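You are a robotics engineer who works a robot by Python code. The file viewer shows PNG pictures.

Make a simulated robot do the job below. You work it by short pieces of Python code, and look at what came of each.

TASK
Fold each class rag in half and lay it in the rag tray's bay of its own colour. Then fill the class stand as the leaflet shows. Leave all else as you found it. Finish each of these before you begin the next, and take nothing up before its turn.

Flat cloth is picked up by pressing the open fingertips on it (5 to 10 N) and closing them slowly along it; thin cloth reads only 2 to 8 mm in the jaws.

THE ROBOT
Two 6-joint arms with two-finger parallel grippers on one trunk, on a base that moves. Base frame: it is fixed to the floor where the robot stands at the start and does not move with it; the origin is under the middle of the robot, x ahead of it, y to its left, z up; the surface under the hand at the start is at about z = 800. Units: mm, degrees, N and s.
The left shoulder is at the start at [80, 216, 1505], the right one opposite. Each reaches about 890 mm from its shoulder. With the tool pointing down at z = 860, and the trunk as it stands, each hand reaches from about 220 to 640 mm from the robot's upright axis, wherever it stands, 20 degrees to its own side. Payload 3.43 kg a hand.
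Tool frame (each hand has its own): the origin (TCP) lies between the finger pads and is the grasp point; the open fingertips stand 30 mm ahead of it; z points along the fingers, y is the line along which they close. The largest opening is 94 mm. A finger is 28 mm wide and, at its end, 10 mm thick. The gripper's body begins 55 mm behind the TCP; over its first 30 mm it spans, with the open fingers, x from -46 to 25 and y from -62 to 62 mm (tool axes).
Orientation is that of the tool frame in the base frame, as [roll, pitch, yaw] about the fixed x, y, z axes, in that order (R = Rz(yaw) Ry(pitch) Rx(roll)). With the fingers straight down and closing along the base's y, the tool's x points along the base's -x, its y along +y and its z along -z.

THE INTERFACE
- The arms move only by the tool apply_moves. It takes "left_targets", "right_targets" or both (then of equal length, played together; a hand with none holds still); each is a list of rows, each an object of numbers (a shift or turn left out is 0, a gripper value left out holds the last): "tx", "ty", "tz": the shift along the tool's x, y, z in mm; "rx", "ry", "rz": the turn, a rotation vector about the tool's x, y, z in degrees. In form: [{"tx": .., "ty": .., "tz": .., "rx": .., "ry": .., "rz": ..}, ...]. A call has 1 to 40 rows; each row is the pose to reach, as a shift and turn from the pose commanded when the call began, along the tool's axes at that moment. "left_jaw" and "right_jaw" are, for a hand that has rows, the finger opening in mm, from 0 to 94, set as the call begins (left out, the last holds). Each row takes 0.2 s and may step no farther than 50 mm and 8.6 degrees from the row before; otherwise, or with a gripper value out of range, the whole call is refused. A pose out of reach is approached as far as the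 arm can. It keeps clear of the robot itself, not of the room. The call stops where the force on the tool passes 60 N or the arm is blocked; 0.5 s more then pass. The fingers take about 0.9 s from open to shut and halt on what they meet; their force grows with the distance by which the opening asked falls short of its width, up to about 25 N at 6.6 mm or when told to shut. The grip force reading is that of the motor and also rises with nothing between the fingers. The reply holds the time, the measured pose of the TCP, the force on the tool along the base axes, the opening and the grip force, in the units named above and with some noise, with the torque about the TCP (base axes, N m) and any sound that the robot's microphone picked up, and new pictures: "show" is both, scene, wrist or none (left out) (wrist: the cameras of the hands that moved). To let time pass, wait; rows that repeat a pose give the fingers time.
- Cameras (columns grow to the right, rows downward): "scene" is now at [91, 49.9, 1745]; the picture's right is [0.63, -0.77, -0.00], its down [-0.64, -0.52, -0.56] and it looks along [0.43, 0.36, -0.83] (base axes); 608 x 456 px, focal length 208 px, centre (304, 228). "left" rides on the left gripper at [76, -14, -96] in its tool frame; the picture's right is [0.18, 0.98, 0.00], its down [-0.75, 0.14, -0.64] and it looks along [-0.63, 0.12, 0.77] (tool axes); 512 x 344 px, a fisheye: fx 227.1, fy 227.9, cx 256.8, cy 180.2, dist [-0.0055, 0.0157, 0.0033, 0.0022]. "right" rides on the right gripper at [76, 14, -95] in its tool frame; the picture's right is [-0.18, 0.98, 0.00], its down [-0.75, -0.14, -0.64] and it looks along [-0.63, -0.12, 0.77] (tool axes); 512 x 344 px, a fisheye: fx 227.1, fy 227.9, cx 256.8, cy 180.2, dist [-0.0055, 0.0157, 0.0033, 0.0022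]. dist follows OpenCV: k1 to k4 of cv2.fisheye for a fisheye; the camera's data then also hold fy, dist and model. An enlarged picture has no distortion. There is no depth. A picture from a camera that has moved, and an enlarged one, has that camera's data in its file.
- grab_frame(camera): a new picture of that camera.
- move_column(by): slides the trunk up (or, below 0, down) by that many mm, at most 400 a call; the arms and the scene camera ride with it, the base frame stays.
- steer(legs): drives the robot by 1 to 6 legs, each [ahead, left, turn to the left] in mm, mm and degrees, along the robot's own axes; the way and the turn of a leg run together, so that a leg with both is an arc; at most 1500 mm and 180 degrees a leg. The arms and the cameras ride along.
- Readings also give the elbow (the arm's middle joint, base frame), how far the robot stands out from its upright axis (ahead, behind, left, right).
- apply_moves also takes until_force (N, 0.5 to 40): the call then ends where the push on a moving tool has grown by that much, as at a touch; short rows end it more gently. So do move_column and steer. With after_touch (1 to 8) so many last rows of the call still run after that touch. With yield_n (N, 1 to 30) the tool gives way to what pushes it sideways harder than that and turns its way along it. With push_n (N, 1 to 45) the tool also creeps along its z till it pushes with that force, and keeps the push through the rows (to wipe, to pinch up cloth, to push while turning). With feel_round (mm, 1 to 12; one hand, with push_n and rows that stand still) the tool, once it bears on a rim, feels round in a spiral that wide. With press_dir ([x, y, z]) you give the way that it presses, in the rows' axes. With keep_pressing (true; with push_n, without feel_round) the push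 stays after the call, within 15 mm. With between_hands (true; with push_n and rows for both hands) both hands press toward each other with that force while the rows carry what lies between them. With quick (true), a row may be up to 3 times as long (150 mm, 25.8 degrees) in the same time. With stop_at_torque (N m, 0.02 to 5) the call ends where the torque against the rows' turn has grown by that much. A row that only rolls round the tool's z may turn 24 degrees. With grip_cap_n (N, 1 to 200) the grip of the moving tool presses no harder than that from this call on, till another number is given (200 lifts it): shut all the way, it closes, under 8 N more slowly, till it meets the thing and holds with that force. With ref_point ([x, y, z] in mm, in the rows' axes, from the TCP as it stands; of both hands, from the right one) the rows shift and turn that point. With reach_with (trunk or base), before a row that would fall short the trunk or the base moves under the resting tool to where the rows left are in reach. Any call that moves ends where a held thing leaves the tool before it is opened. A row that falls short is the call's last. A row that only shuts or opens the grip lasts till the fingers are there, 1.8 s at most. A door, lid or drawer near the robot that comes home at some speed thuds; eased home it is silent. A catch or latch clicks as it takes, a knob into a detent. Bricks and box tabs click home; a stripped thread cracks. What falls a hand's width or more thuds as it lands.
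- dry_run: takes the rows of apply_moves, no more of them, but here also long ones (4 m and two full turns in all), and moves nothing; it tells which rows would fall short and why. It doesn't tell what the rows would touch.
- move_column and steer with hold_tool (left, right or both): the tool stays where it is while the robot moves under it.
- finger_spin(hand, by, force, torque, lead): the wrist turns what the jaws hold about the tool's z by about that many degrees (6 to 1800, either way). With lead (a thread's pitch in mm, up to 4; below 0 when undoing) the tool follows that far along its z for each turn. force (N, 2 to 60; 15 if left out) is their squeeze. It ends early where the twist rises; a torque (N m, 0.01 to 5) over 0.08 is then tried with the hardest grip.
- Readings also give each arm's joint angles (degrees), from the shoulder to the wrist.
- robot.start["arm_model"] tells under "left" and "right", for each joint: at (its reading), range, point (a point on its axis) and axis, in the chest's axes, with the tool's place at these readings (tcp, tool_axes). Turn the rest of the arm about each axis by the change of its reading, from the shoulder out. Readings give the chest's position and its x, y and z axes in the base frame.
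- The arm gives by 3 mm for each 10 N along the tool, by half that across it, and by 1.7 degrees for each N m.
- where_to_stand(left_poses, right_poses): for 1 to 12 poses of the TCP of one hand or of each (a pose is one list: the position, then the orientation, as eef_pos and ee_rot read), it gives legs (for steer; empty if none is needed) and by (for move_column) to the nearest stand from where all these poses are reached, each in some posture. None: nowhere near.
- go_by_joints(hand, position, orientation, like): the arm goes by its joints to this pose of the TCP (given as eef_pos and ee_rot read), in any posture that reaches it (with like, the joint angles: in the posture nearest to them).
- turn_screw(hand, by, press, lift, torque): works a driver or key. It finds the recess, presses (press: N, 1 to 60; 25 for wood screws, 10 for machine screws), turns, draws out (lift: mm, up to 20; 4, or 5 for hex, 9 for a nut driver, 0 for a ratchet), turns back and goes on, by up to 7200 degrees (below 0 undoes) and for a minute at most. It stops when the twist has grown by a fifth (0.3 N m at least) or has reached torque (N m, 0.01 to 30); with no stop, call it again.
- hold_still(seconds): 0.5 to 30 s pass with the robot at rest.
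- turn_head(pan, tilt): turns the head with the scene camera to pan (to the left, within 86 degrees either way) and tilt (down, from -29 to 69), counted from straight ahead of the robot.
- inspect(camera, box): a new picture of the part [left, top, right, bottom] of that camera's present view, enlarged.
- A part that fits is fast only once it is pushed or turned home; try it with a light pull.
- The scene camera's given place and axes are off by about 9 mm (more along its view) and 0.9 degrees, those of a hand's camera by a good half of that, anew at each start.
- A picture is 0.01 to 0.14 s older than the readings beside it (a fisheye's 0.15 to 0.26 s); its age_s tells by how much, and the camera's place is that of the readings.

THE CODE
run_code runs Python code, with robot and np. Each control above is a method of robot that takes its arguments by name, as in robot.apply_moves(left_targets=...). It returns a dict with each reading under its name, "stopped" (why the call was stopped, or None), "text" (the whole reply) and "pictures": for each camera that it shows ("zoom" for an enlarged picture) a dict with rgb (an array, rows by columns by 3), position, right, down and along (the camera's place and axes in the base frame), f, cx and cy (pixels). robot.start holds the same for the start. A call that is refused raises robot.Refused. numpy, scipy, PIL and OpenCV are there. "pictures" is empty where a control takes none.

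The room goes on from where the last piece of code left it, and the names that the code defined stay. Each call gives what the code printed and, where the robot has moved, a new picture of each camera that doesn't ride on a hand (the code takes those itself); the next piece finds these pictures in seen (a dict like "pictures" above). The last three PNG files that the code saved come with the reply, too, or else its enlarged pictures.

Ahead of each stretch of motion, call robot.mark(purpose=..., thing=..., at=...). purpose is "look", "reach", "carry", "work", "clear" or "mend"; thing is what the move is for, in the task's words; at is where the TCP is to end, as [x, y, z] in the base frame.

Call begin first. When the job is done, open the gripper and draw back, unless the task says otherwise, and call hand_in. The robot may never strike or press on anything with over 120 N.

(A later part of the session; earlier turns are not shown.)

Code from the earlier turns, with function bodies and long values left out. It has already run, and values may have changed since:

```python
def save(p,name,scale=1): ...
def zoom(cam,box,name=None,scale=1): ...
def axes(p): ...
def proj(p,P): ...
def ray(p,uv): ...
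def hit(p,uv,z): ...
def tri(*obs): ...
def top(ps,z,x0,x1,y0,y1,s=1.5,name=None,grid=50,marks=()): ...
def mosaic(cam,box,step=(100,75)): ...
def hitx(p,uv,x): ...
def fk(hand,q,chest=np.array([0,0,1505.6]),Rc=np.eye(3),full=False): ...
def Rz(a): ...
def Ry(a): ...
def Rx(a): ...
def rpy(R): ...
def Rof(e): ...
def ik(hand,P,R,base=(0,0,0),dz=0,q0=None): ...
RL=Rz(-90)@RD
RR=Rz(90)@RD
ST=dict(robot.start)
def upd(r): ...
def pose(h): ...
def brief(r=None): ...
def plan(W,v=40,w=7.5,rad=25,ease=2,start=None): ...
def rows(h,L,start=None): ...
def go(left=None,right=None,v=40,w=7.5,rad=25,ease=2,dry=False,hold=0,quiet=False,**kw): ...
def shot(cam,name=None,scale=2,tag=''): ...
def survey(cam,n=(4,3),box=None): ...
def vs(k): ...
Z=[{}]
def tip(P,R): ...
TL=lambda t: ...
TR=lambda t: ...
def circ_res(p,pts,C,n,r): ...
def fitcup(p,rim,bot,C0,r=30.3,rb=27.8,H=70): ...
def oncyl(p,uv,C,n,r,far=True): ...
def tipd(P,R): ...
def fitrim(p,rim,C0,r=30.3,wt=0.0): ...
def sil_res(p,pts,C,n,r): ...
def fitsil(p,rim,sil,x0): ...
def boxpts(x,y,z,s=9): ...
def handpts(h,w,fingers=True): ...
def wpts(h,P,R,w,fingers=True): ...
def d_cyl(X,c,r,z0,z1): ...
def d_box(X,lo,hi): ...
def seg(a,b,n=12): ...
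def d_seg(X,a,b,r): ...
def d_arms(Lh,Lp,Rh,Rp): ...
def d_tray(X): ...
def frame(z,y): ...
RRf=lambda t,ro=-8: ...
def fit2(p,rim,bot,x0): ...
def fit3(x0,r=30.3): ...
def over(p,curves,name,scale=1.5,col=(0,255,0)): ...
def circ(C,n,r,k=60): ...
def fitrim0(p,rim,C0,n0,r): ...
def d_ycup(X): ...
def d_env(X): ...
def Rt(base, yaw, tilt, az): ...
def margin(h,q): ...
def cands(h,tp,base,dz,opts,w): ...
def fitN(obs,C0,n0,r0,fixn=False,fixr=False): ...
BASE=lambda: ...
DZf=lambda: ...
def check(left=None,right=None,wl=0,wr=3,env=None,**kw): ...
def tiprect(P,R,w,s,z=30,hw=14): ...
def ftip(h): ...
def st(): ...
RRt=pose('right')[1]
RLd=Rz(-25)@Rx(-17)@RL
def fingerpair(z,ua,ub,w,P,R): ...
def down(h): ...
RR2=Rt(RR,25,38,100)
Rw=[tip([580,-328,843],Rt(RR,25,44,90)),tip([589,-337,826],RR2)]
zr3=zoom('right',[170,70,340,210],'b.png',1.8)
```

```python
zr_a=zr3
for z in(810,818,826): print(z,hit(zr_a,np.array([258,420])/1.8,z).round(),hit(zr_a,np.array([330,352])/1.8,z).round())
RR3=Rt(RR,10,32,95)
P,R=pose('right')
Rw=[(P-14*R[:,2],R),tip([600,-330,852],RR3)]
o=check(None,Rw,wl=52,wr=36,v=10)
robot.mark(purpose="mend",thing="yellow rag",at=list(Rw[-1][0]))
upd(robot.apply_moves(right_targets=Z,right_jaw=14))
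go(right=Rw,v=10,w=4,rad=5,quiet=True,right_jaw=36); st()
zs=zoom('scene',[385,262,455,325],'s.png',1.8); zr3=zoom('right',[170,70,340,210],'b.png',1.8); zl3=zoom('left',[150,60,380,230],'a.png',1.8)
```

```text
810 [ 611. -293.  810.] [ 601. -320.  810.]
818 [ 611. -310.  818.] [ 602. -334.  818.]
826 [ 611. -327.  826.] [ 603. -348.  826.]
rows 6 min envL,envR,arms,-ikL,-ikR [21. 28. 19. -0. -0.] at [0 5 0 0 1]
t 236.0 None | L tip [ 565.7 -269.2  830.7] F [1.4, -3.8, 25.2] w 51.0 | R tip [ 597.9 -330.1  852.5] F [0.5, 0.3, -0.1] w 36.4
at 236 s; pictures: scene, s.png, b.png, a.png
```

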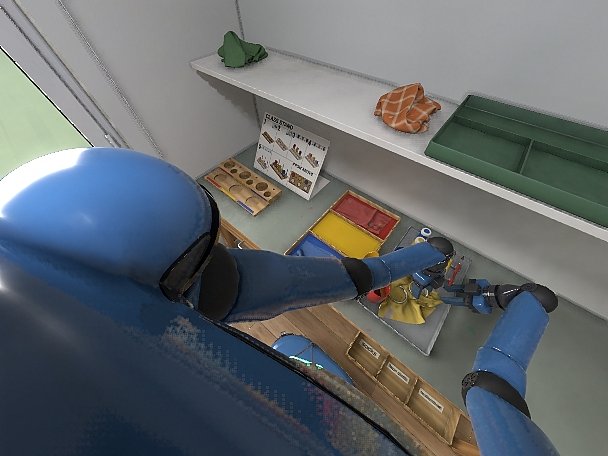

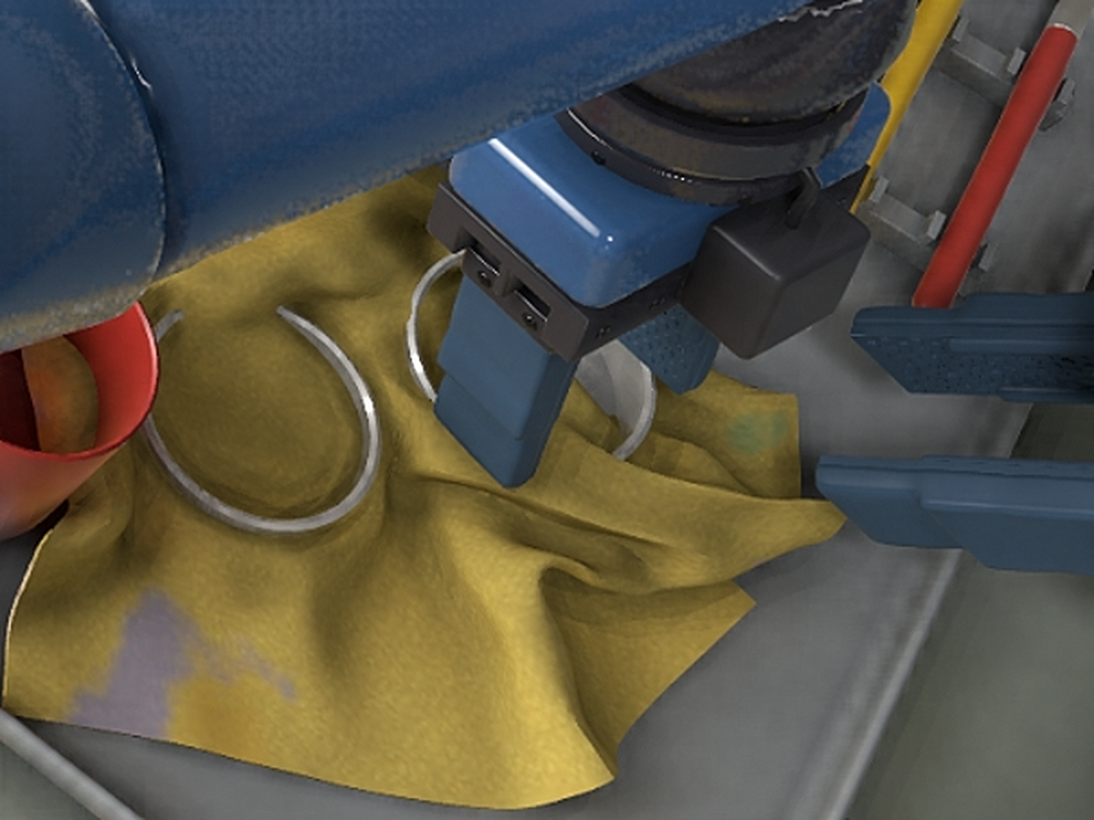

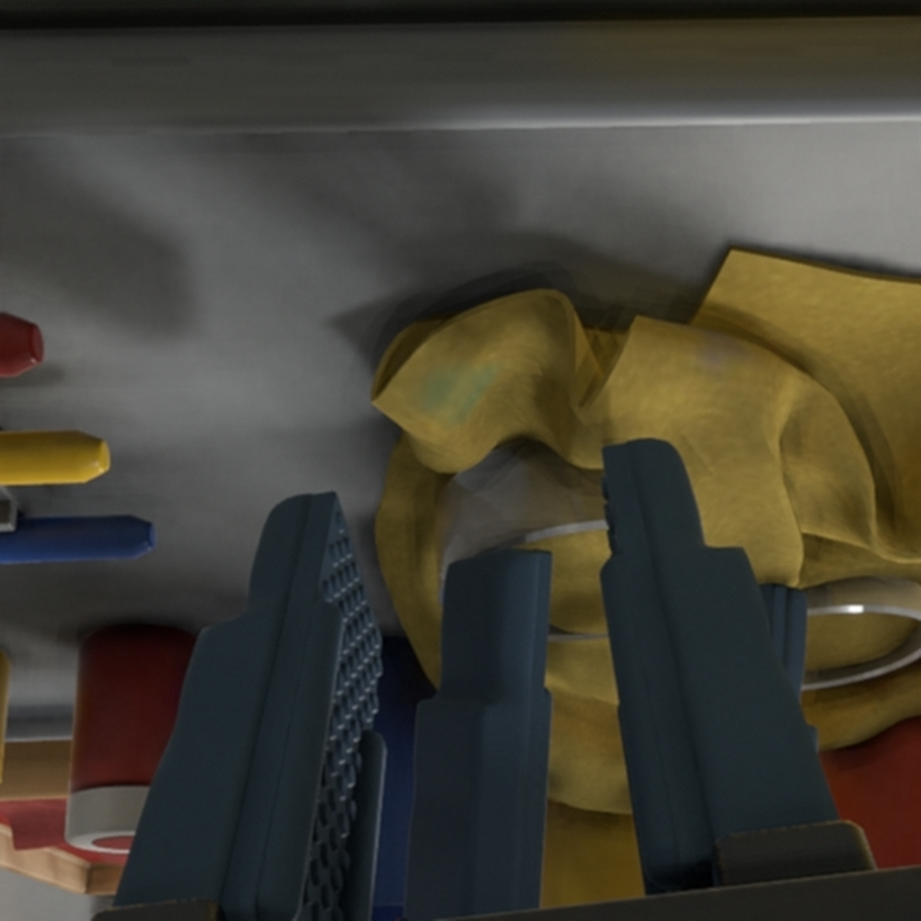

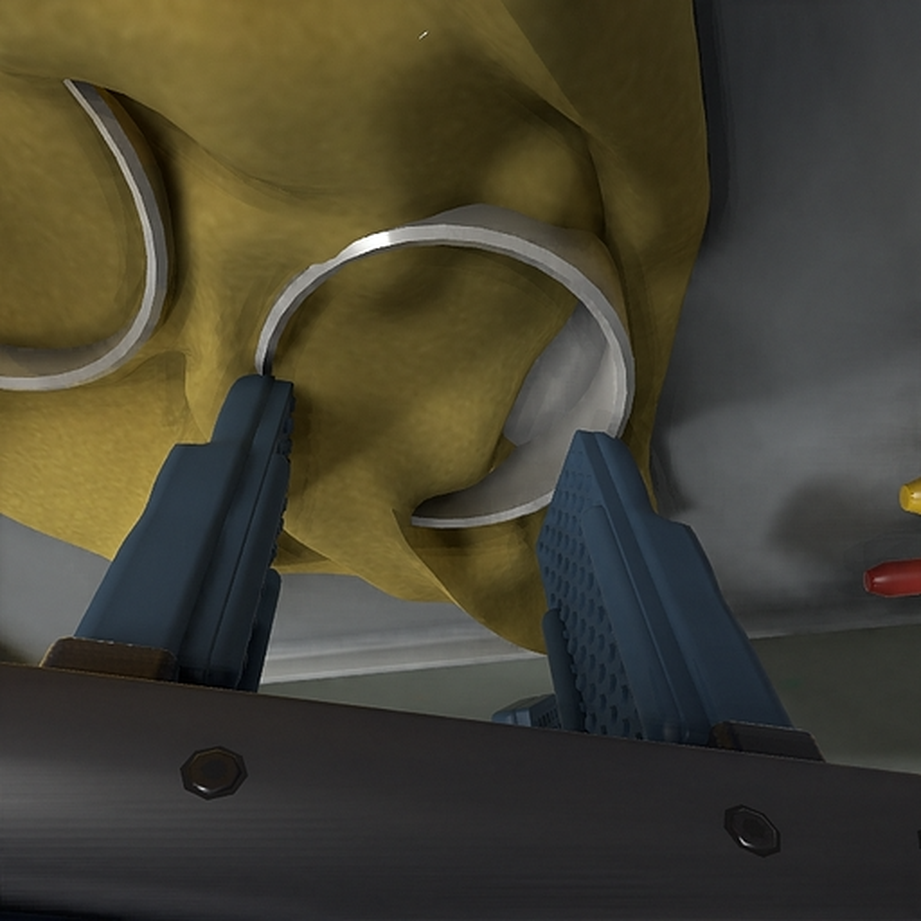

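```python
Xf,res=tri((zr_a,np.array([258,420])/1.8),(zr3,np.array([372,402])/1.8)); print('fold end',Xf,res)
P,R=pose('left')
robot.mark(purpose="mend",thing="yellow rag",at=list(tip([569,-243,824],RLd)[0]))
go(left=[(P+[0,1,20],R),tip([571,-238,862],RLd)],v=12,rad=5,quiet=True); st()
if ftip('left')[2]<850: go(left=[tip([571,-238,856],RLd)],v=12,quiet=True); st()
zl3=zoom('left',[150,60,380,230],'a.png',1.8); zr3=zoom('right',[170,70,340,210],'b.png',1.8)
```

```text
fold end [ 611.6 -313.9  820.2] [0.9245498864784811, 0.9245498864784559]
t 237.7 None | L tip [ 565.4 -232.2  848.6] F [-0.1, 0.1, -0.5] w 51.7 | R tip [ 600.3 -329.3  850.5] F [-0.8, -0.1, 0.6] w 36.4
t 238.6 None | L tip [ 573.3 -237.6  855.1] F [0.2, 0.6, -0.3] w 51.7 | R tip [ 600.5 -329.4  850.3] F [0.4, 0.7, -0.1] w 36.4
at 239 s; pictures: scene, a.png, b.png
```

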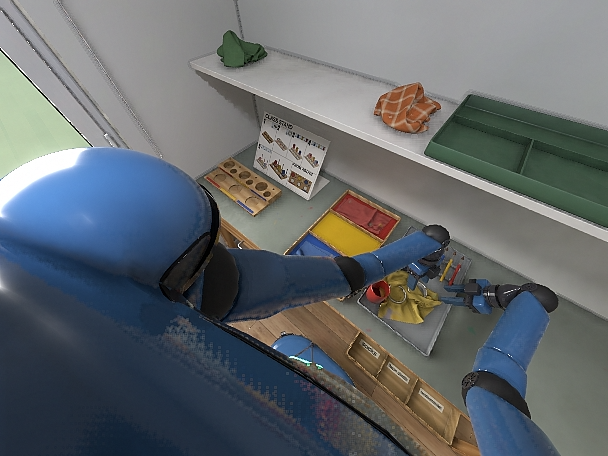

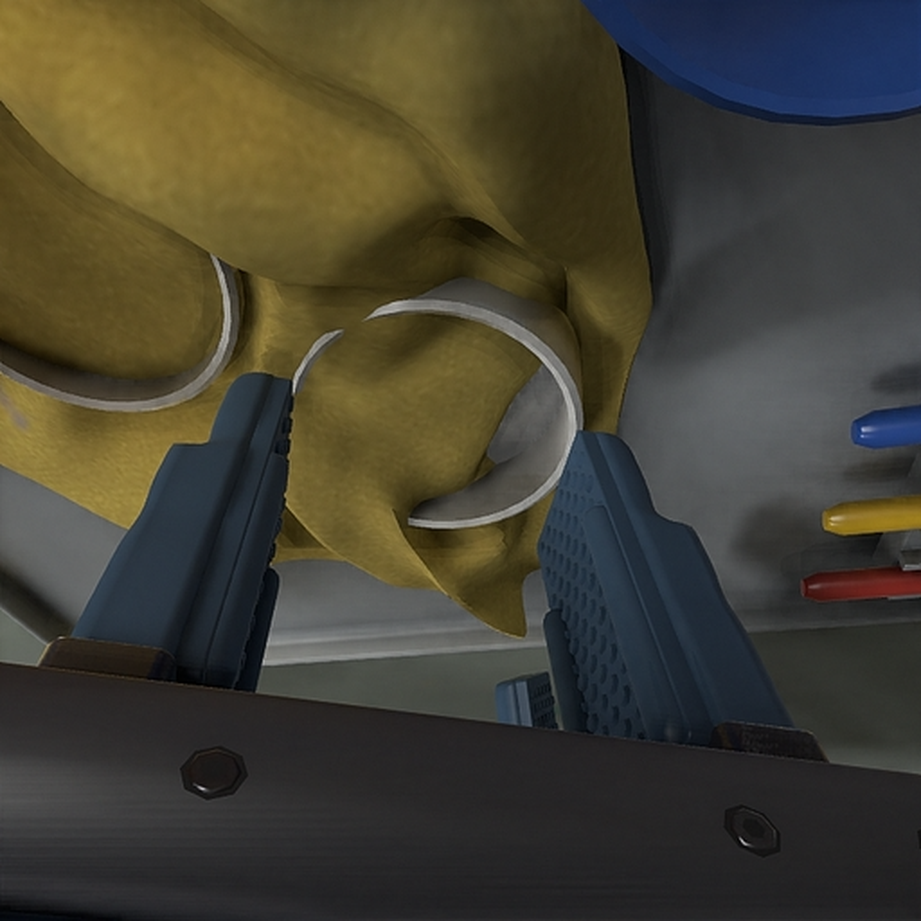

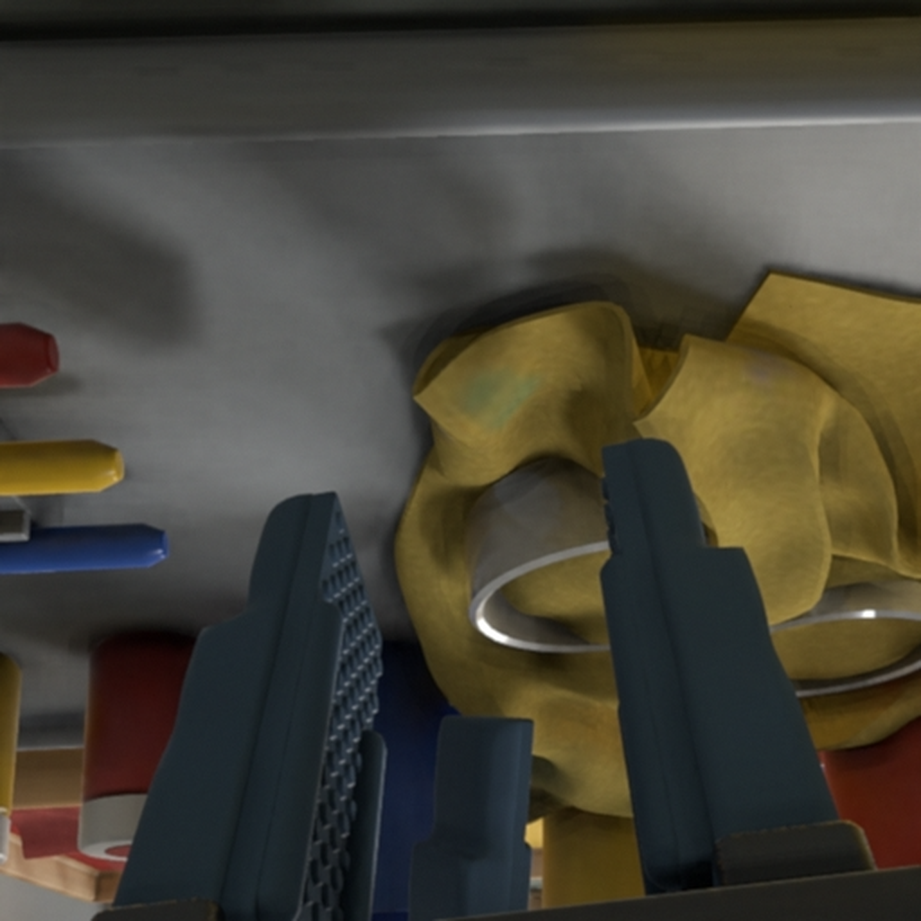

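```python
p3=np.array([(293,385),(312,348),(372,312),(430,297),(495,311),(555,355),(581,410),(572,465),(535,505),(480,527),(415,527)])/1.8
f=fitN([(zl3,p3)],[570,-246,828],[-.1,.1,.9],34,fixr=True); P,R=pose('left'); BL=np.array([6,-0.5,-3]); Cd=f[0]-R@BL; print(f,'corrected',Cd)
for u in[(58,355),(122,465),(166,545)]: print('brush end',hit(zr3,np.array(u)/1.8,820).round())
for z in(812,820): print(z,[hit(zr3,np.array(u)/1.8,z).round() for u in[(414,397),(450,338),(600,302),(433,440),(396,540),(640,425)]])
Pr,Rr=pose('right'); print('right finger corners',fingerpair(zr3,np.array([603,449])/1.8,np.array([335,492])/1.8,-36.4,Pr,Rr),fingerpair(zr3,np.array([335,492])/1.8,np.array([603,449])/1.8,36.4,Pr,Rr))
```

```text
(array([ 570.9, -250.2,  824. ]), array([ -2.,   5., 100.]), np.float64(34.0), np.float64(0.75)) corrected [ 568.6 -256.4  822.9]
brush end [ 659. -330.  820.]
brush end [ 659. -299.  820.]
brush end [ 660. -268.  820.]
812 [array([ 609., -303.,  812.]), array([ 602., -319.,  812.]), array([ 579., -326.,  812.]), array([ 606., -289.,  812.]), array([ 615., -249.,  812.]), array([ 568., -291.,  812.])]
820 [array([ 608., -315.,  820.]), array([ 602., -330.,  820.]), array([ 581., -336.,  820.]), array([ 606., -302.,  820.]), array([ 615., -265.,  820.]), array([ 571., -304.,  820.])]
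right finger corners (array([ 7.3, 18.6, 32.4]), array([  7.5, -17.8,  32.5])) (array([  7.5, -17.8,  32.5]), array([ 7.3, 18.6, 32.4]))
at 239 s; pictures: none, as the robot has not moved
```

```python
def clr(PL_,RL_,wl,PR_,RR_,wr):
    XL=wpts('left',PL_,RL_,wl);XR=wpts('right',PR_,RR_,wr)
    ql,el,pl_=ik('left',PL_,RL_,base=BASE(),dz=DZf(),q0=np.array(ST['left_joint angles']));qr,er,pr_=ik('right',PR_,RR_,base=BASE(),dz=DZf(),q0=np.array(ST['right_joint angles']))
    return dict(ik=(round(el),round(er)),elbow=(round(ql[3]),round(qr[3])),env=(round(d_env(XL)),round(d_env(XR))),arms=round(d_arms(XL,pl_,XR,pr_)),zmin=(round(XL[:,2].min()),round(XR[:,2].min())))
for az,tl in((-5,8),(-5,15),(-15,12),(5,12)):
    Rb=Rz(az)@Rx(-tl)@RL; c=Cd[:2]+46*np.array([np.cos(np.radians(az)),np.sin(np.radians(az))]); xh_=Rz(az)@np.array([0,1,0.])
    Tb=np.r_[c,816+14*np.sin(np.radians(tl))]-4*xh_
    for tr in(35,45):
        Rr_=Rt(RR,5,tr,95)
        Tr=np.array([606,-314+14*np.cos(np.radians(tr)),806+14*np.sin(np.radians(tr))])
        print(az,tl,tr,Tb.round(),Tr.round(),clr(tip(Tb,Rb)[0],Rb,0,tip(Tr,Rr_)[0],Rr_,28))
```

```text
-5 8 35 [ 614. -264.  818.] [ 606. -303.  814.] {'ik': (8, 0), 'elbow': (12, 47), 'env': (22, 10), 'arms': 11, 'zmin': (816, 806)}
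-5 8 45 [ 614. -264.  818.] [ 606. -304.  816.] {'ik': (8, 0), 'elbow': (12, 32), 'env': (22, 9), 'arms': 15, 'zmin': (816, 806)}
-5 15 35 [ 614. -264.  820.] [ 606. -303.  814.] {'ik': (1, 0), 'elbow': (12, 47), 'env': (16, 10), 'arms': 12, 'zmin': (816, 806)}
-5 15 45 [ 614. -264.  820.] [ 606. -304.  816.] {'ik': (1, 0), 'elbow': (12, 32), 'env': (16, 9), 'arms': 15, 'zmin': (816, 806)}
-15 12 35 [ 612. -272.  819.] [ 606. -303.  814.] {'ik': (11, 0), 'elbow': (12, 47), 'env': (20, 10), 'arms': 2, 'zmin': (816, 806)}
-15 12 45 [ 612. -272.  819.] [ 606. -304.  816.] {'ik': (11, 0), 'elbow': (12, 32), 'env': (20, 9), 'arms': 6, 'zmin': (816, 806)}
5 12 35 [ 615. -256.  819.] [ 606. -303.  814.] {'ik': (0, 0), 'elbow': (26, 47), 'env': (21, 10), 'arms': 20, 'zmin': (816, 806)}
5 12 45 [ 615. -256.  819.] [ 606. -304.  816.] {'ik': (0, 0), 'elbow': (26, 32), 'env': (21, 9), 'arms': 24, 'zmin': (816, 806)}
at 239 s; pictures: none, as the robot has not moved
```

```python
Rb=Ry(-10)@Rx(-12)@RL; Tb=np.array([617.5,-260,820.5]); RR3=Rt(RR,5,40,95); Tr=np.array([605,-305,818.])
L1=[tip([614,-254,850],Rb)]; R1=[tip([604,-318,836],RR3)]
o=check(L1+[tip(Tb,Rb)],R1+[tip(Tr,RR3)],wl=0,wr=28,v=10)
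if o[:,2].min()>8 and o[:,3:].min()>-1:
    robot.mark(purpose="mend",thing="yellow rag",at=list(tip(Tr,RR3)[0]))
    go(left=L1,right=R1,v=12,w=5,quiet=True,left_jaw=0,right_jaw=30); st()
    go(left=[tip(Tb,Rb)],right=[tip(Tr,RR3)],v=8,quiet=True); st()
    zs=zoom('scene',[385,262,455,325],'s.png',1.6); zr3=zoom('right',[170,70,340,210],'b.png',1.8); zl3=zoom('left',[150,60,380,230],'a.png',1.8)
```

```text
rows 9 min envL,envR,arms,-ikL,-ikR [18. 11. 19. -0. -0.] at [8 8 8 3 3]
t 241.3 None | L tip [ 612.  -254.3  851. ] F [0.5, -0.2, 0.5] w 0.0 | R tip [ 602.7 -318.4  837.7] F [0.1, -0.3, 0.5] w 30.2
t 243.0 None | L tip [ 618.5 -259.8  820. ] F [-0.4, -1.2, 0.4] w 0.0 | R tip [ 604.  -305.1  817.1] F [0.8, 0.7, -0.1] w 30.2
at 243 s; pictures: scene, s.png, b.png, a.png
```

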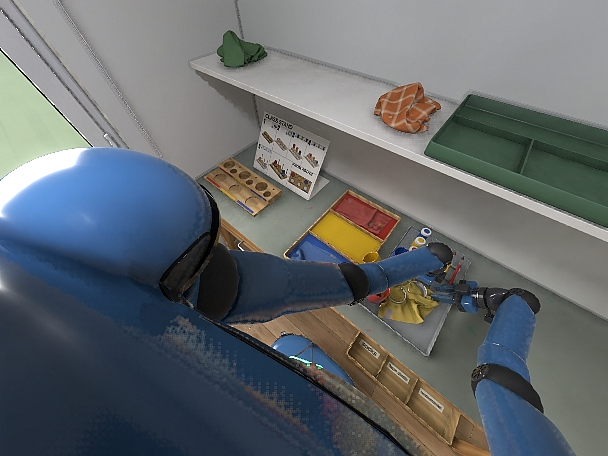

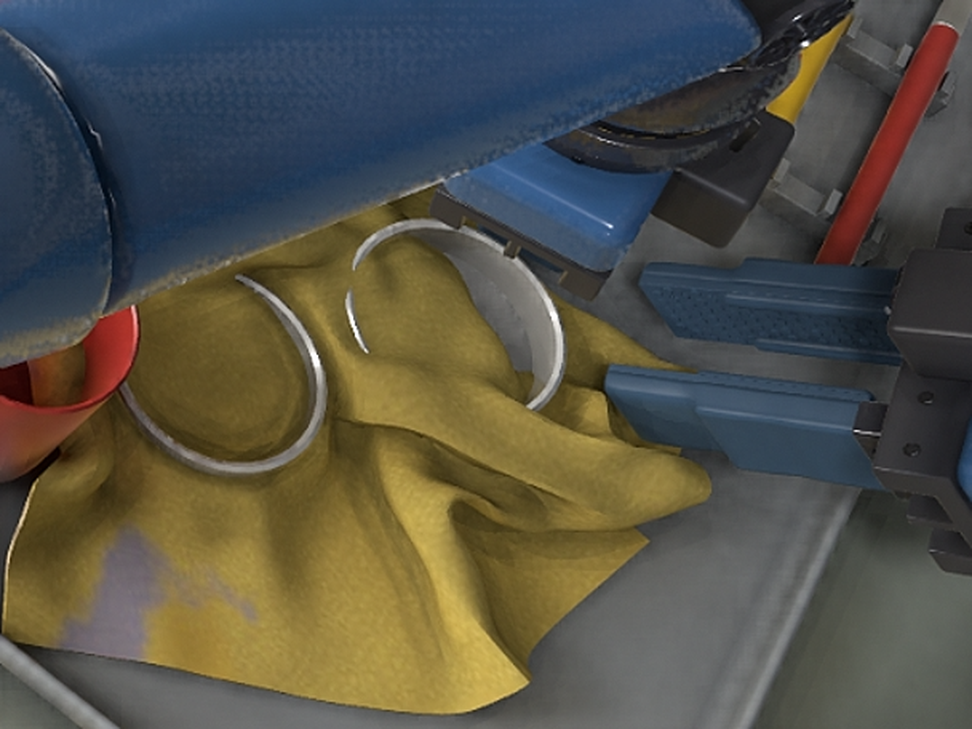

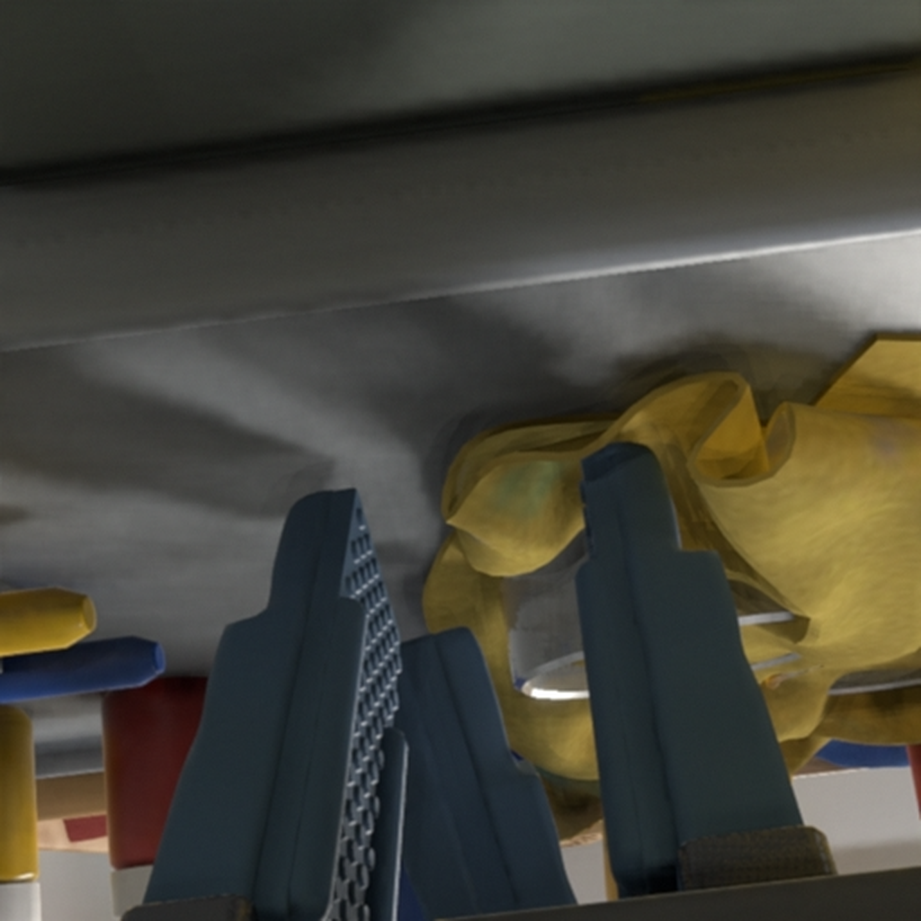

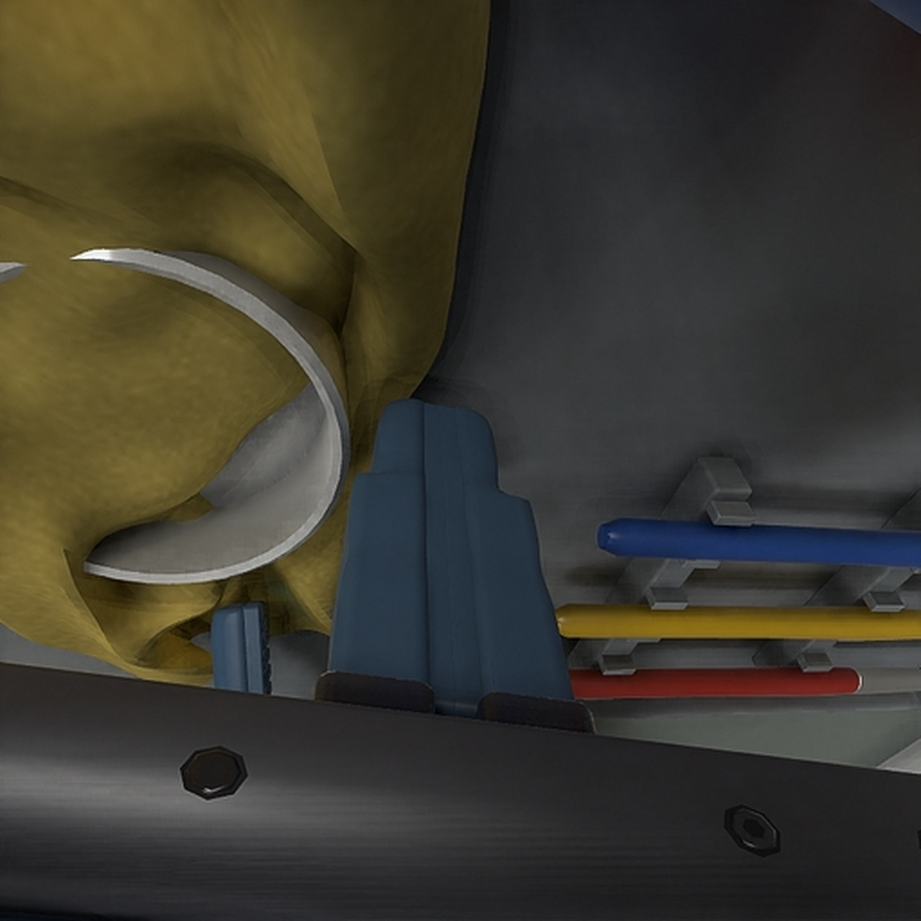

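```python
robot.mark(purpose="mend",thing="yellow rag",at=list(pose('right')[0]))
go(right=[tip([605,-302,815.5],RR3)],v=5,quiet=True)
upd(robot.apply_moves(right_targets=Z*4,push_n=5,press_dir=down('right'))); st()
upd(robot.apply_moves(right_targets=Z*4,push_n=5,press_dir=down('right'),right_jaw=0,grip_cap_n=200)); st(); print(ST['right_grip_force'])
zs=zoom('scene',[385,262,455,325],'s.png',1.6); zr3=zoom('right',[170,70,340,210],'b.png',1.8); zl3=zoom('left',[150,60,380,230],'a.png',1.8)
```

```text
t 245.0 None | L tip [ 618.9 -260.5  820.9] F [-0.5, -0.2, 0.2] w 0.0 | R tip [ 605.5 -302.1  815.6] F [0.5, -2.1, 6.2] w 30.2
t 246.6 None | L tip [ 618.7 -260.3  820.7] F [0.9, 0.2, 0.0] w 0.0 | R tip [ 604.2 -301.4  815.6] F [-1.1, 0.1, 6.3] w 1.9
25.1
at 247 s; pictures: scene, s.png, b.png, a.png
```

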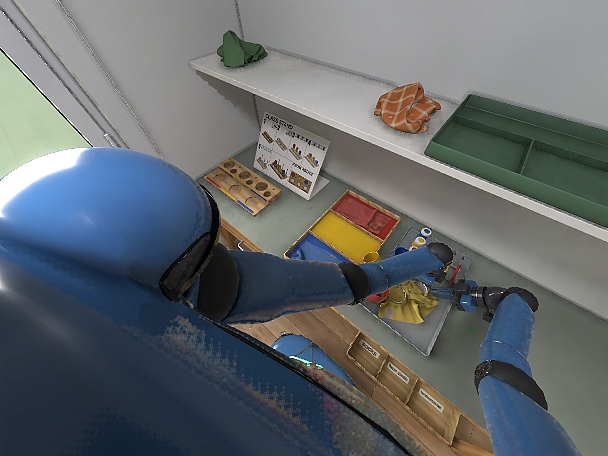

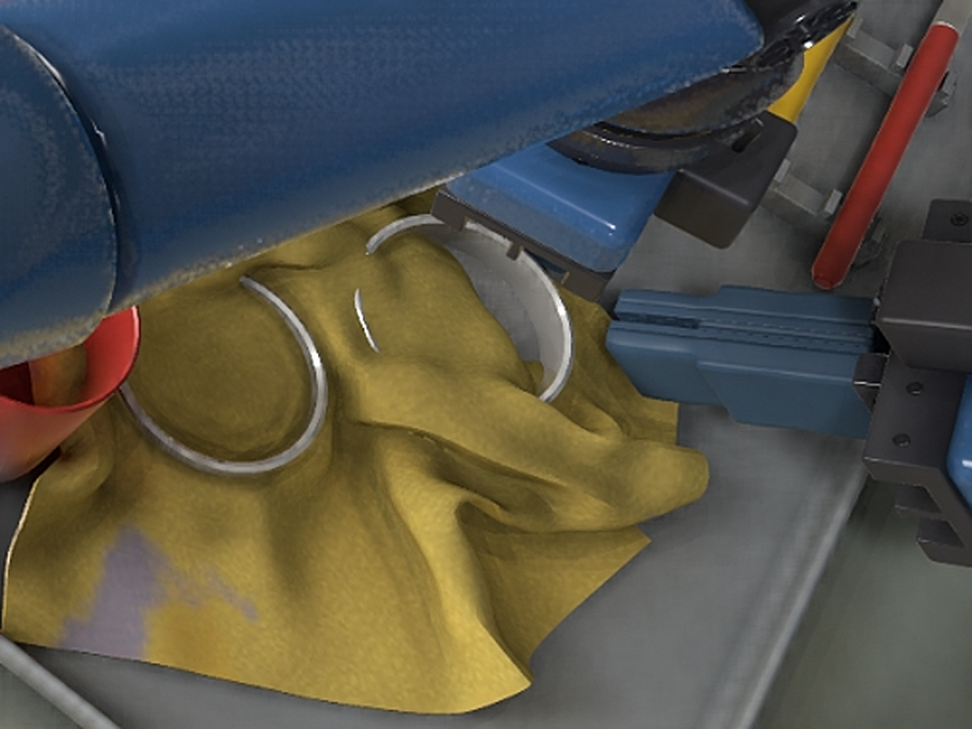

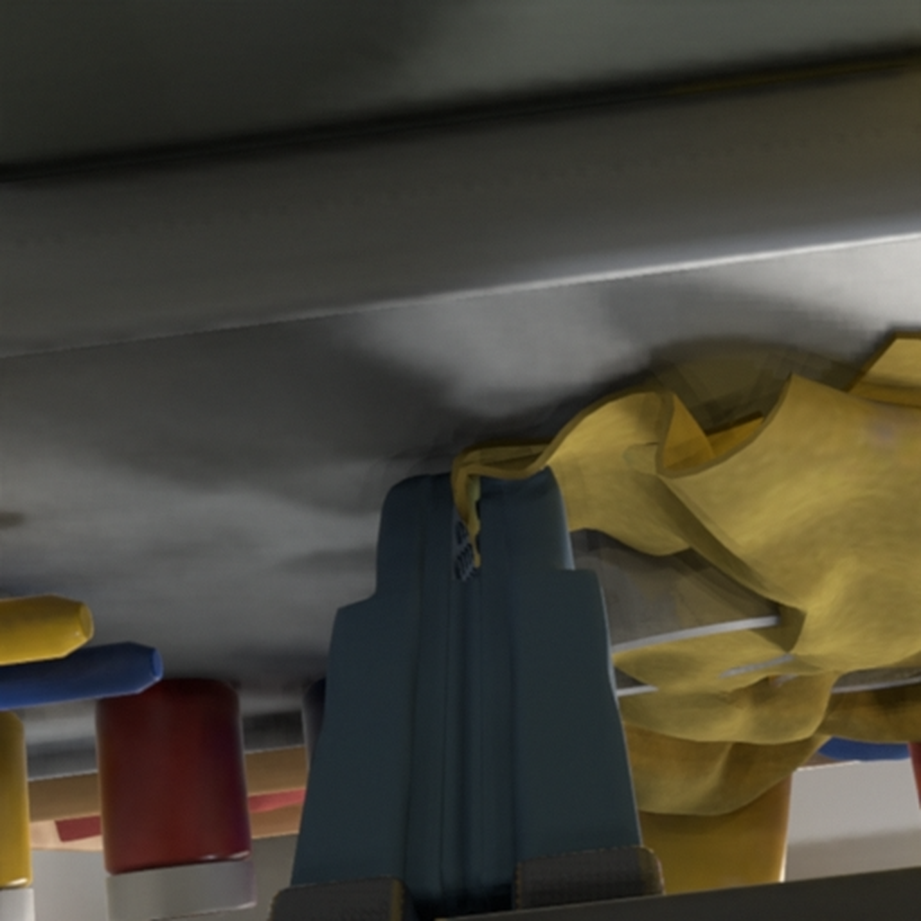

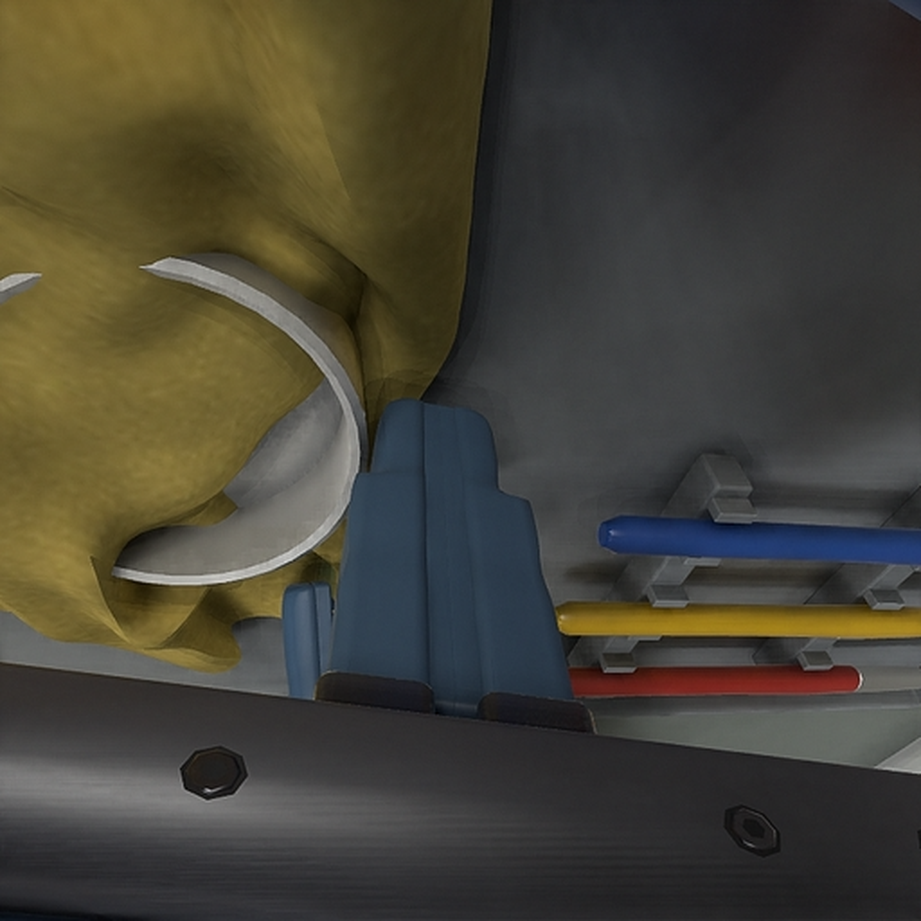

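```python
robot.mark(purpose="mend",thing="yellow rag",at=list(tip([634,-313,820],RR3)[0]))
go(right=[tip([609,-303,821],RR3),tip([634,-312,821],RR3)],v=4,ease=0,rad=3,quiet=True,until_force=10); st()
zs=zoom('scene',[385,262,455,325],'s.png',1.6); zr3=zoom('right',[190,70,360,210],'b.png',1.8); zl3=zoom('left',[120,60,350,230],'a.png',1.8)
```

```text
t 248.9 None | L tip [ 619.4 -262.2  820.1] F [1.2, -1.4, 1.0] w 0.0 | R tip [ 633.5 -311.5  819.3] F [-1.1, 1.6, -0.2] w 1.9
at 249 s; pictures: scene, s.png, b.png, a.png
```

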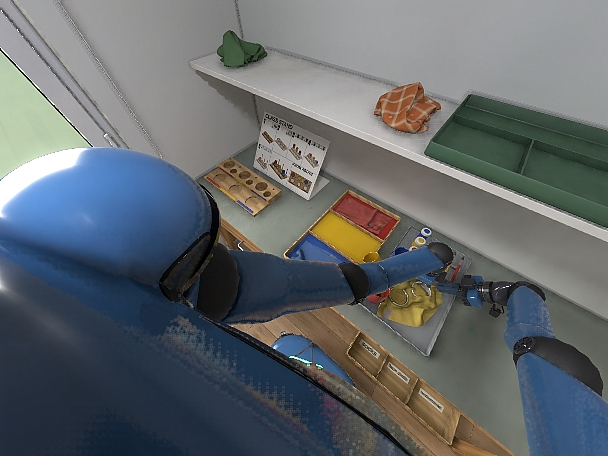

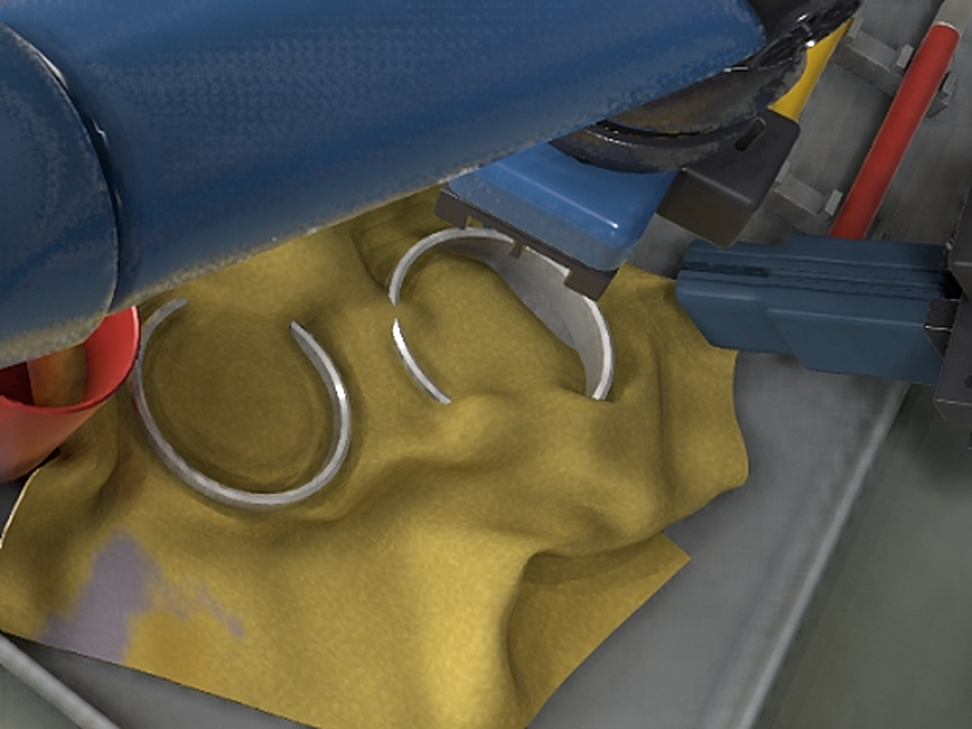

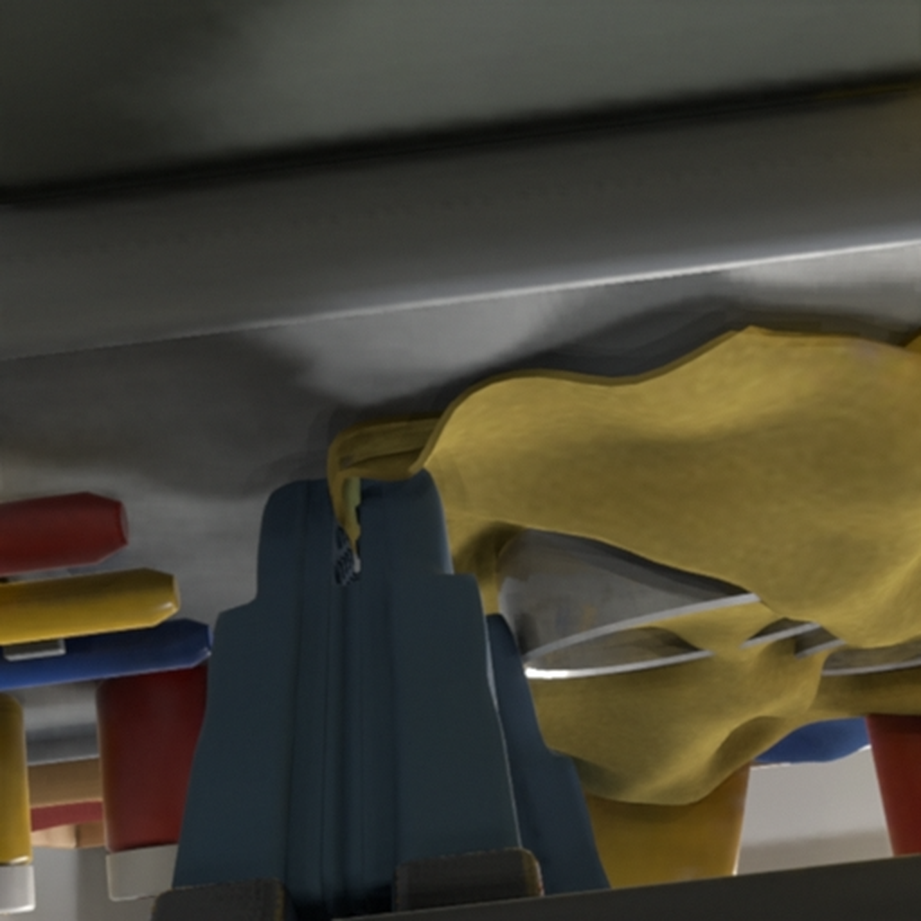

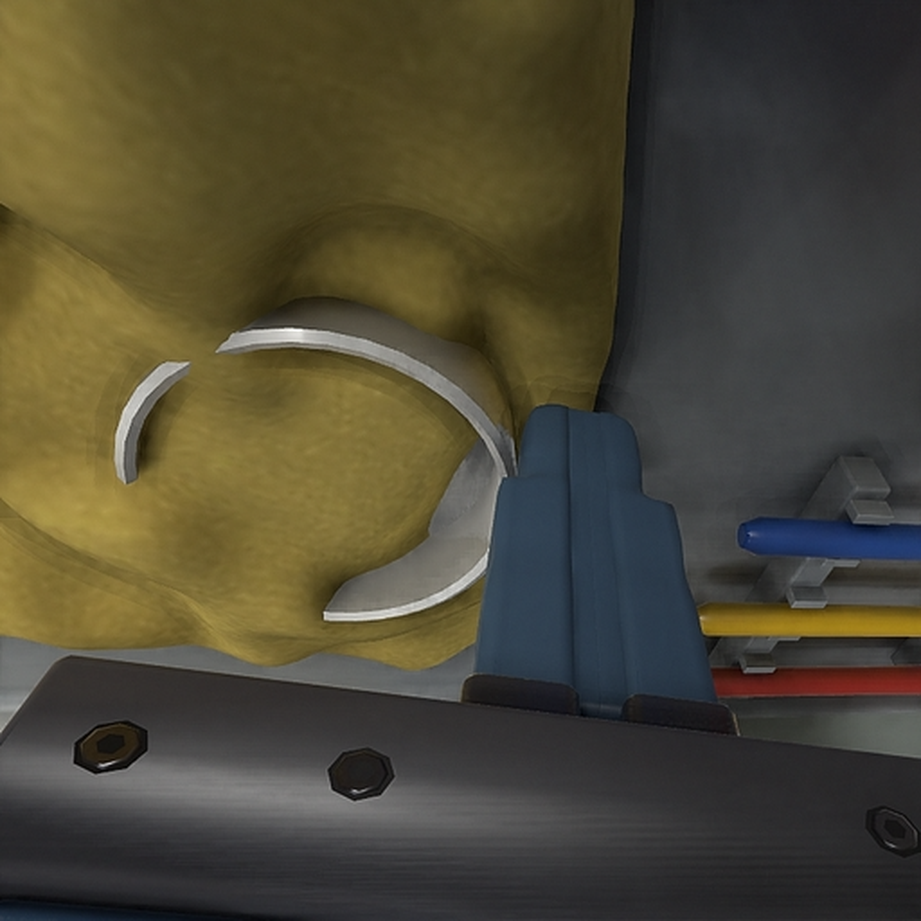

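```python
Lw=[tip([610,-267,820],Rb)];Rw=[tip([636,-310,826],RR3)]
o=check(Lw,Rw,wl=0,wr=2,v=3)
robot.mark(purpose="mend",thing="yellow rag",at=list(Lw[-1][0]))
go(left=Lw,right=Rw,v=2.5,ease=0,quiet=True,until_force=8); st()
zs=zoom('scene',[385,262,455,325],'s.png',1.6); zr3=zoom('right',[190,70,360,210],'b.png',1.8); zl3=zoom('left',[120,60,350,230],'a.png',1.8)
```

```text
rows 6 min envL,envR,arms,-ikL,-ikR [17.  1. 22. -0. -0.] at [0 0 5 2 4]
t 250.2 None | L tip [ 610.6 -266.9  820.7] F [3.8, -0.1, 2.5] w 0.0 | R tip [ 635.7 -309.5  824.2] F [-3.3, 2.3, -0.6] w 2.0
at 251 s; pictures: scene, s.png, b.png, a.png
```

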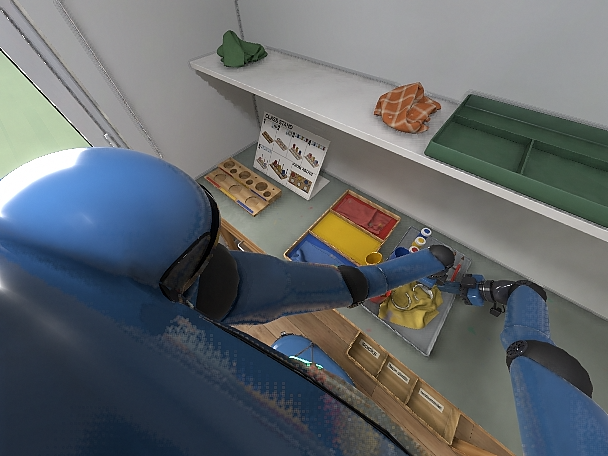

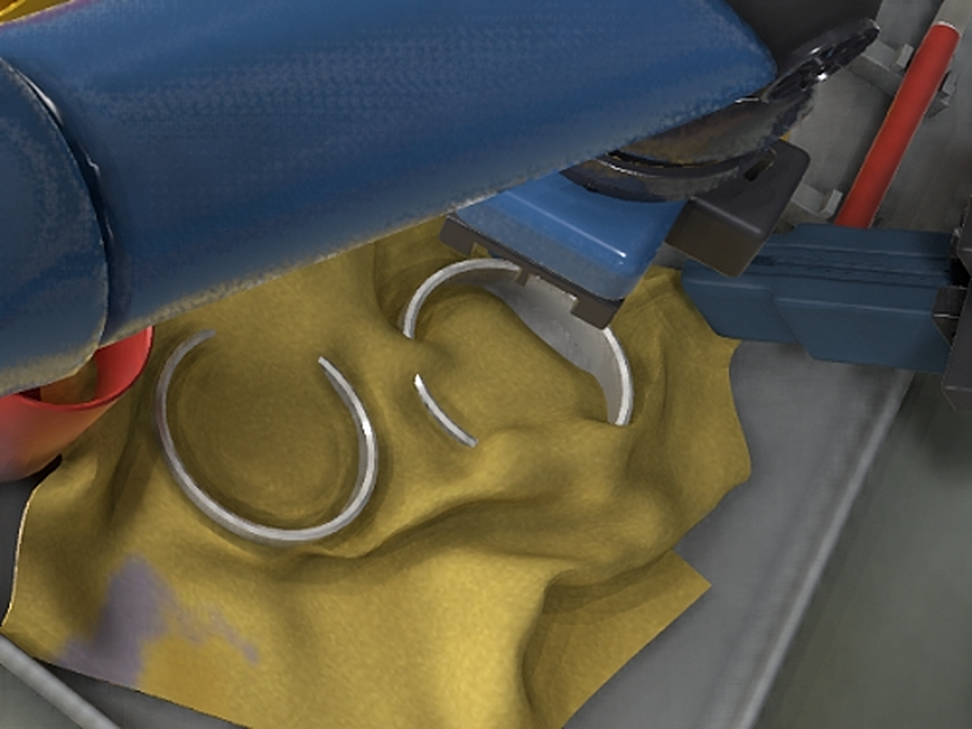

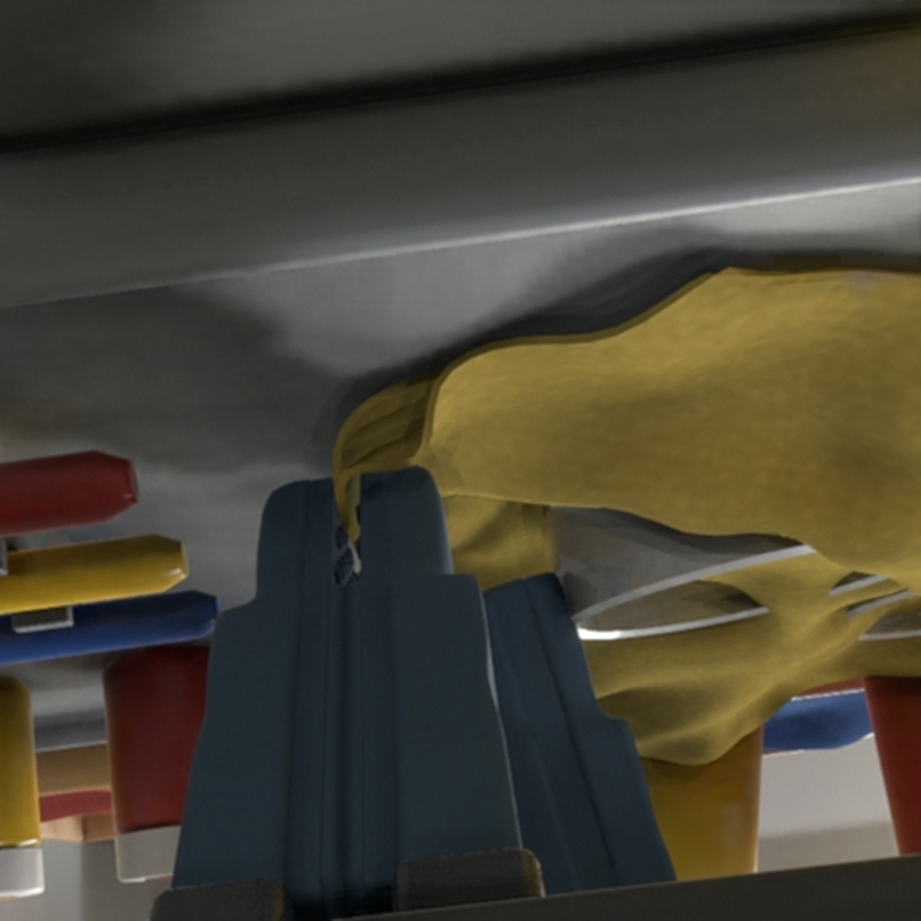

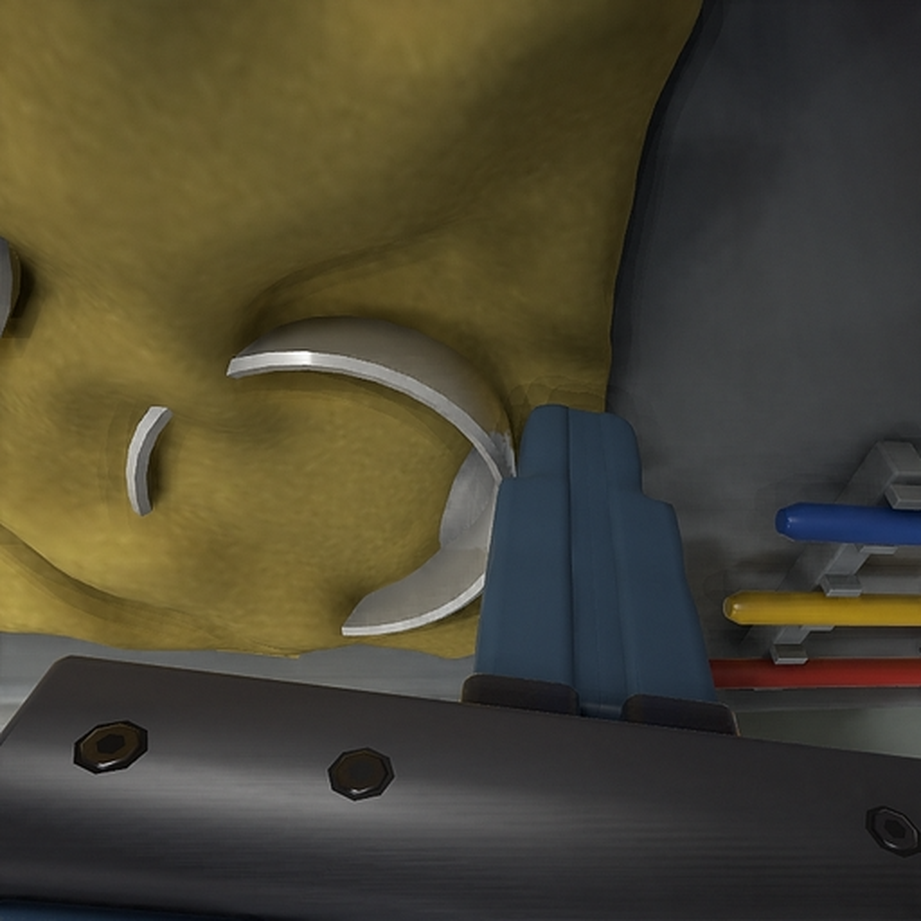

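```python
RR4=Rt(RR,25,36,100)
Lw=[tip([612,-262,850],Rb),tip([590,-215,905],Rb),tip([560,-170,935],Rt(RL,0,14,-50))]
Rw=[tip([632,-308,826],RR3),tip([622,-305,836],Rt(RR,12,39,97)),tip([611,-299,862],RR4)]
o=check(Lw,Rw,wl=0,wr=2,v=16,rad=8)
robot.mark(purpose="mend",thing="yellow rag",at=list(Rw[-1][0]))
go(left=Lw,right=Rw,v=16,w=4,rad=8,quiet=True); st()
zs=zoom('scene',[375,255,455,325],'s.png',1.6); zr3=zoom('right',[170,50,370,210],'b.png',1.8); zl3=zoom('left',[130,20,380,220],'a.png',1.8)
```

```text
rows 13 min envL,envR,arms,-ikL,-ikR [24.  2. 20. -0. -0.] at [ 0  0  0 10  1]
t 253.7 None | L tip [ 558.  -167.9  935.6] F [-1.0, -0.4, -0.2] w 0.0 | R tip [ 611.9 -299.5  863.9] F [-0.3, 0.1, -0.2] w 2.3
at 254 s; pictures: scene, s.png, b.png, a.png
```

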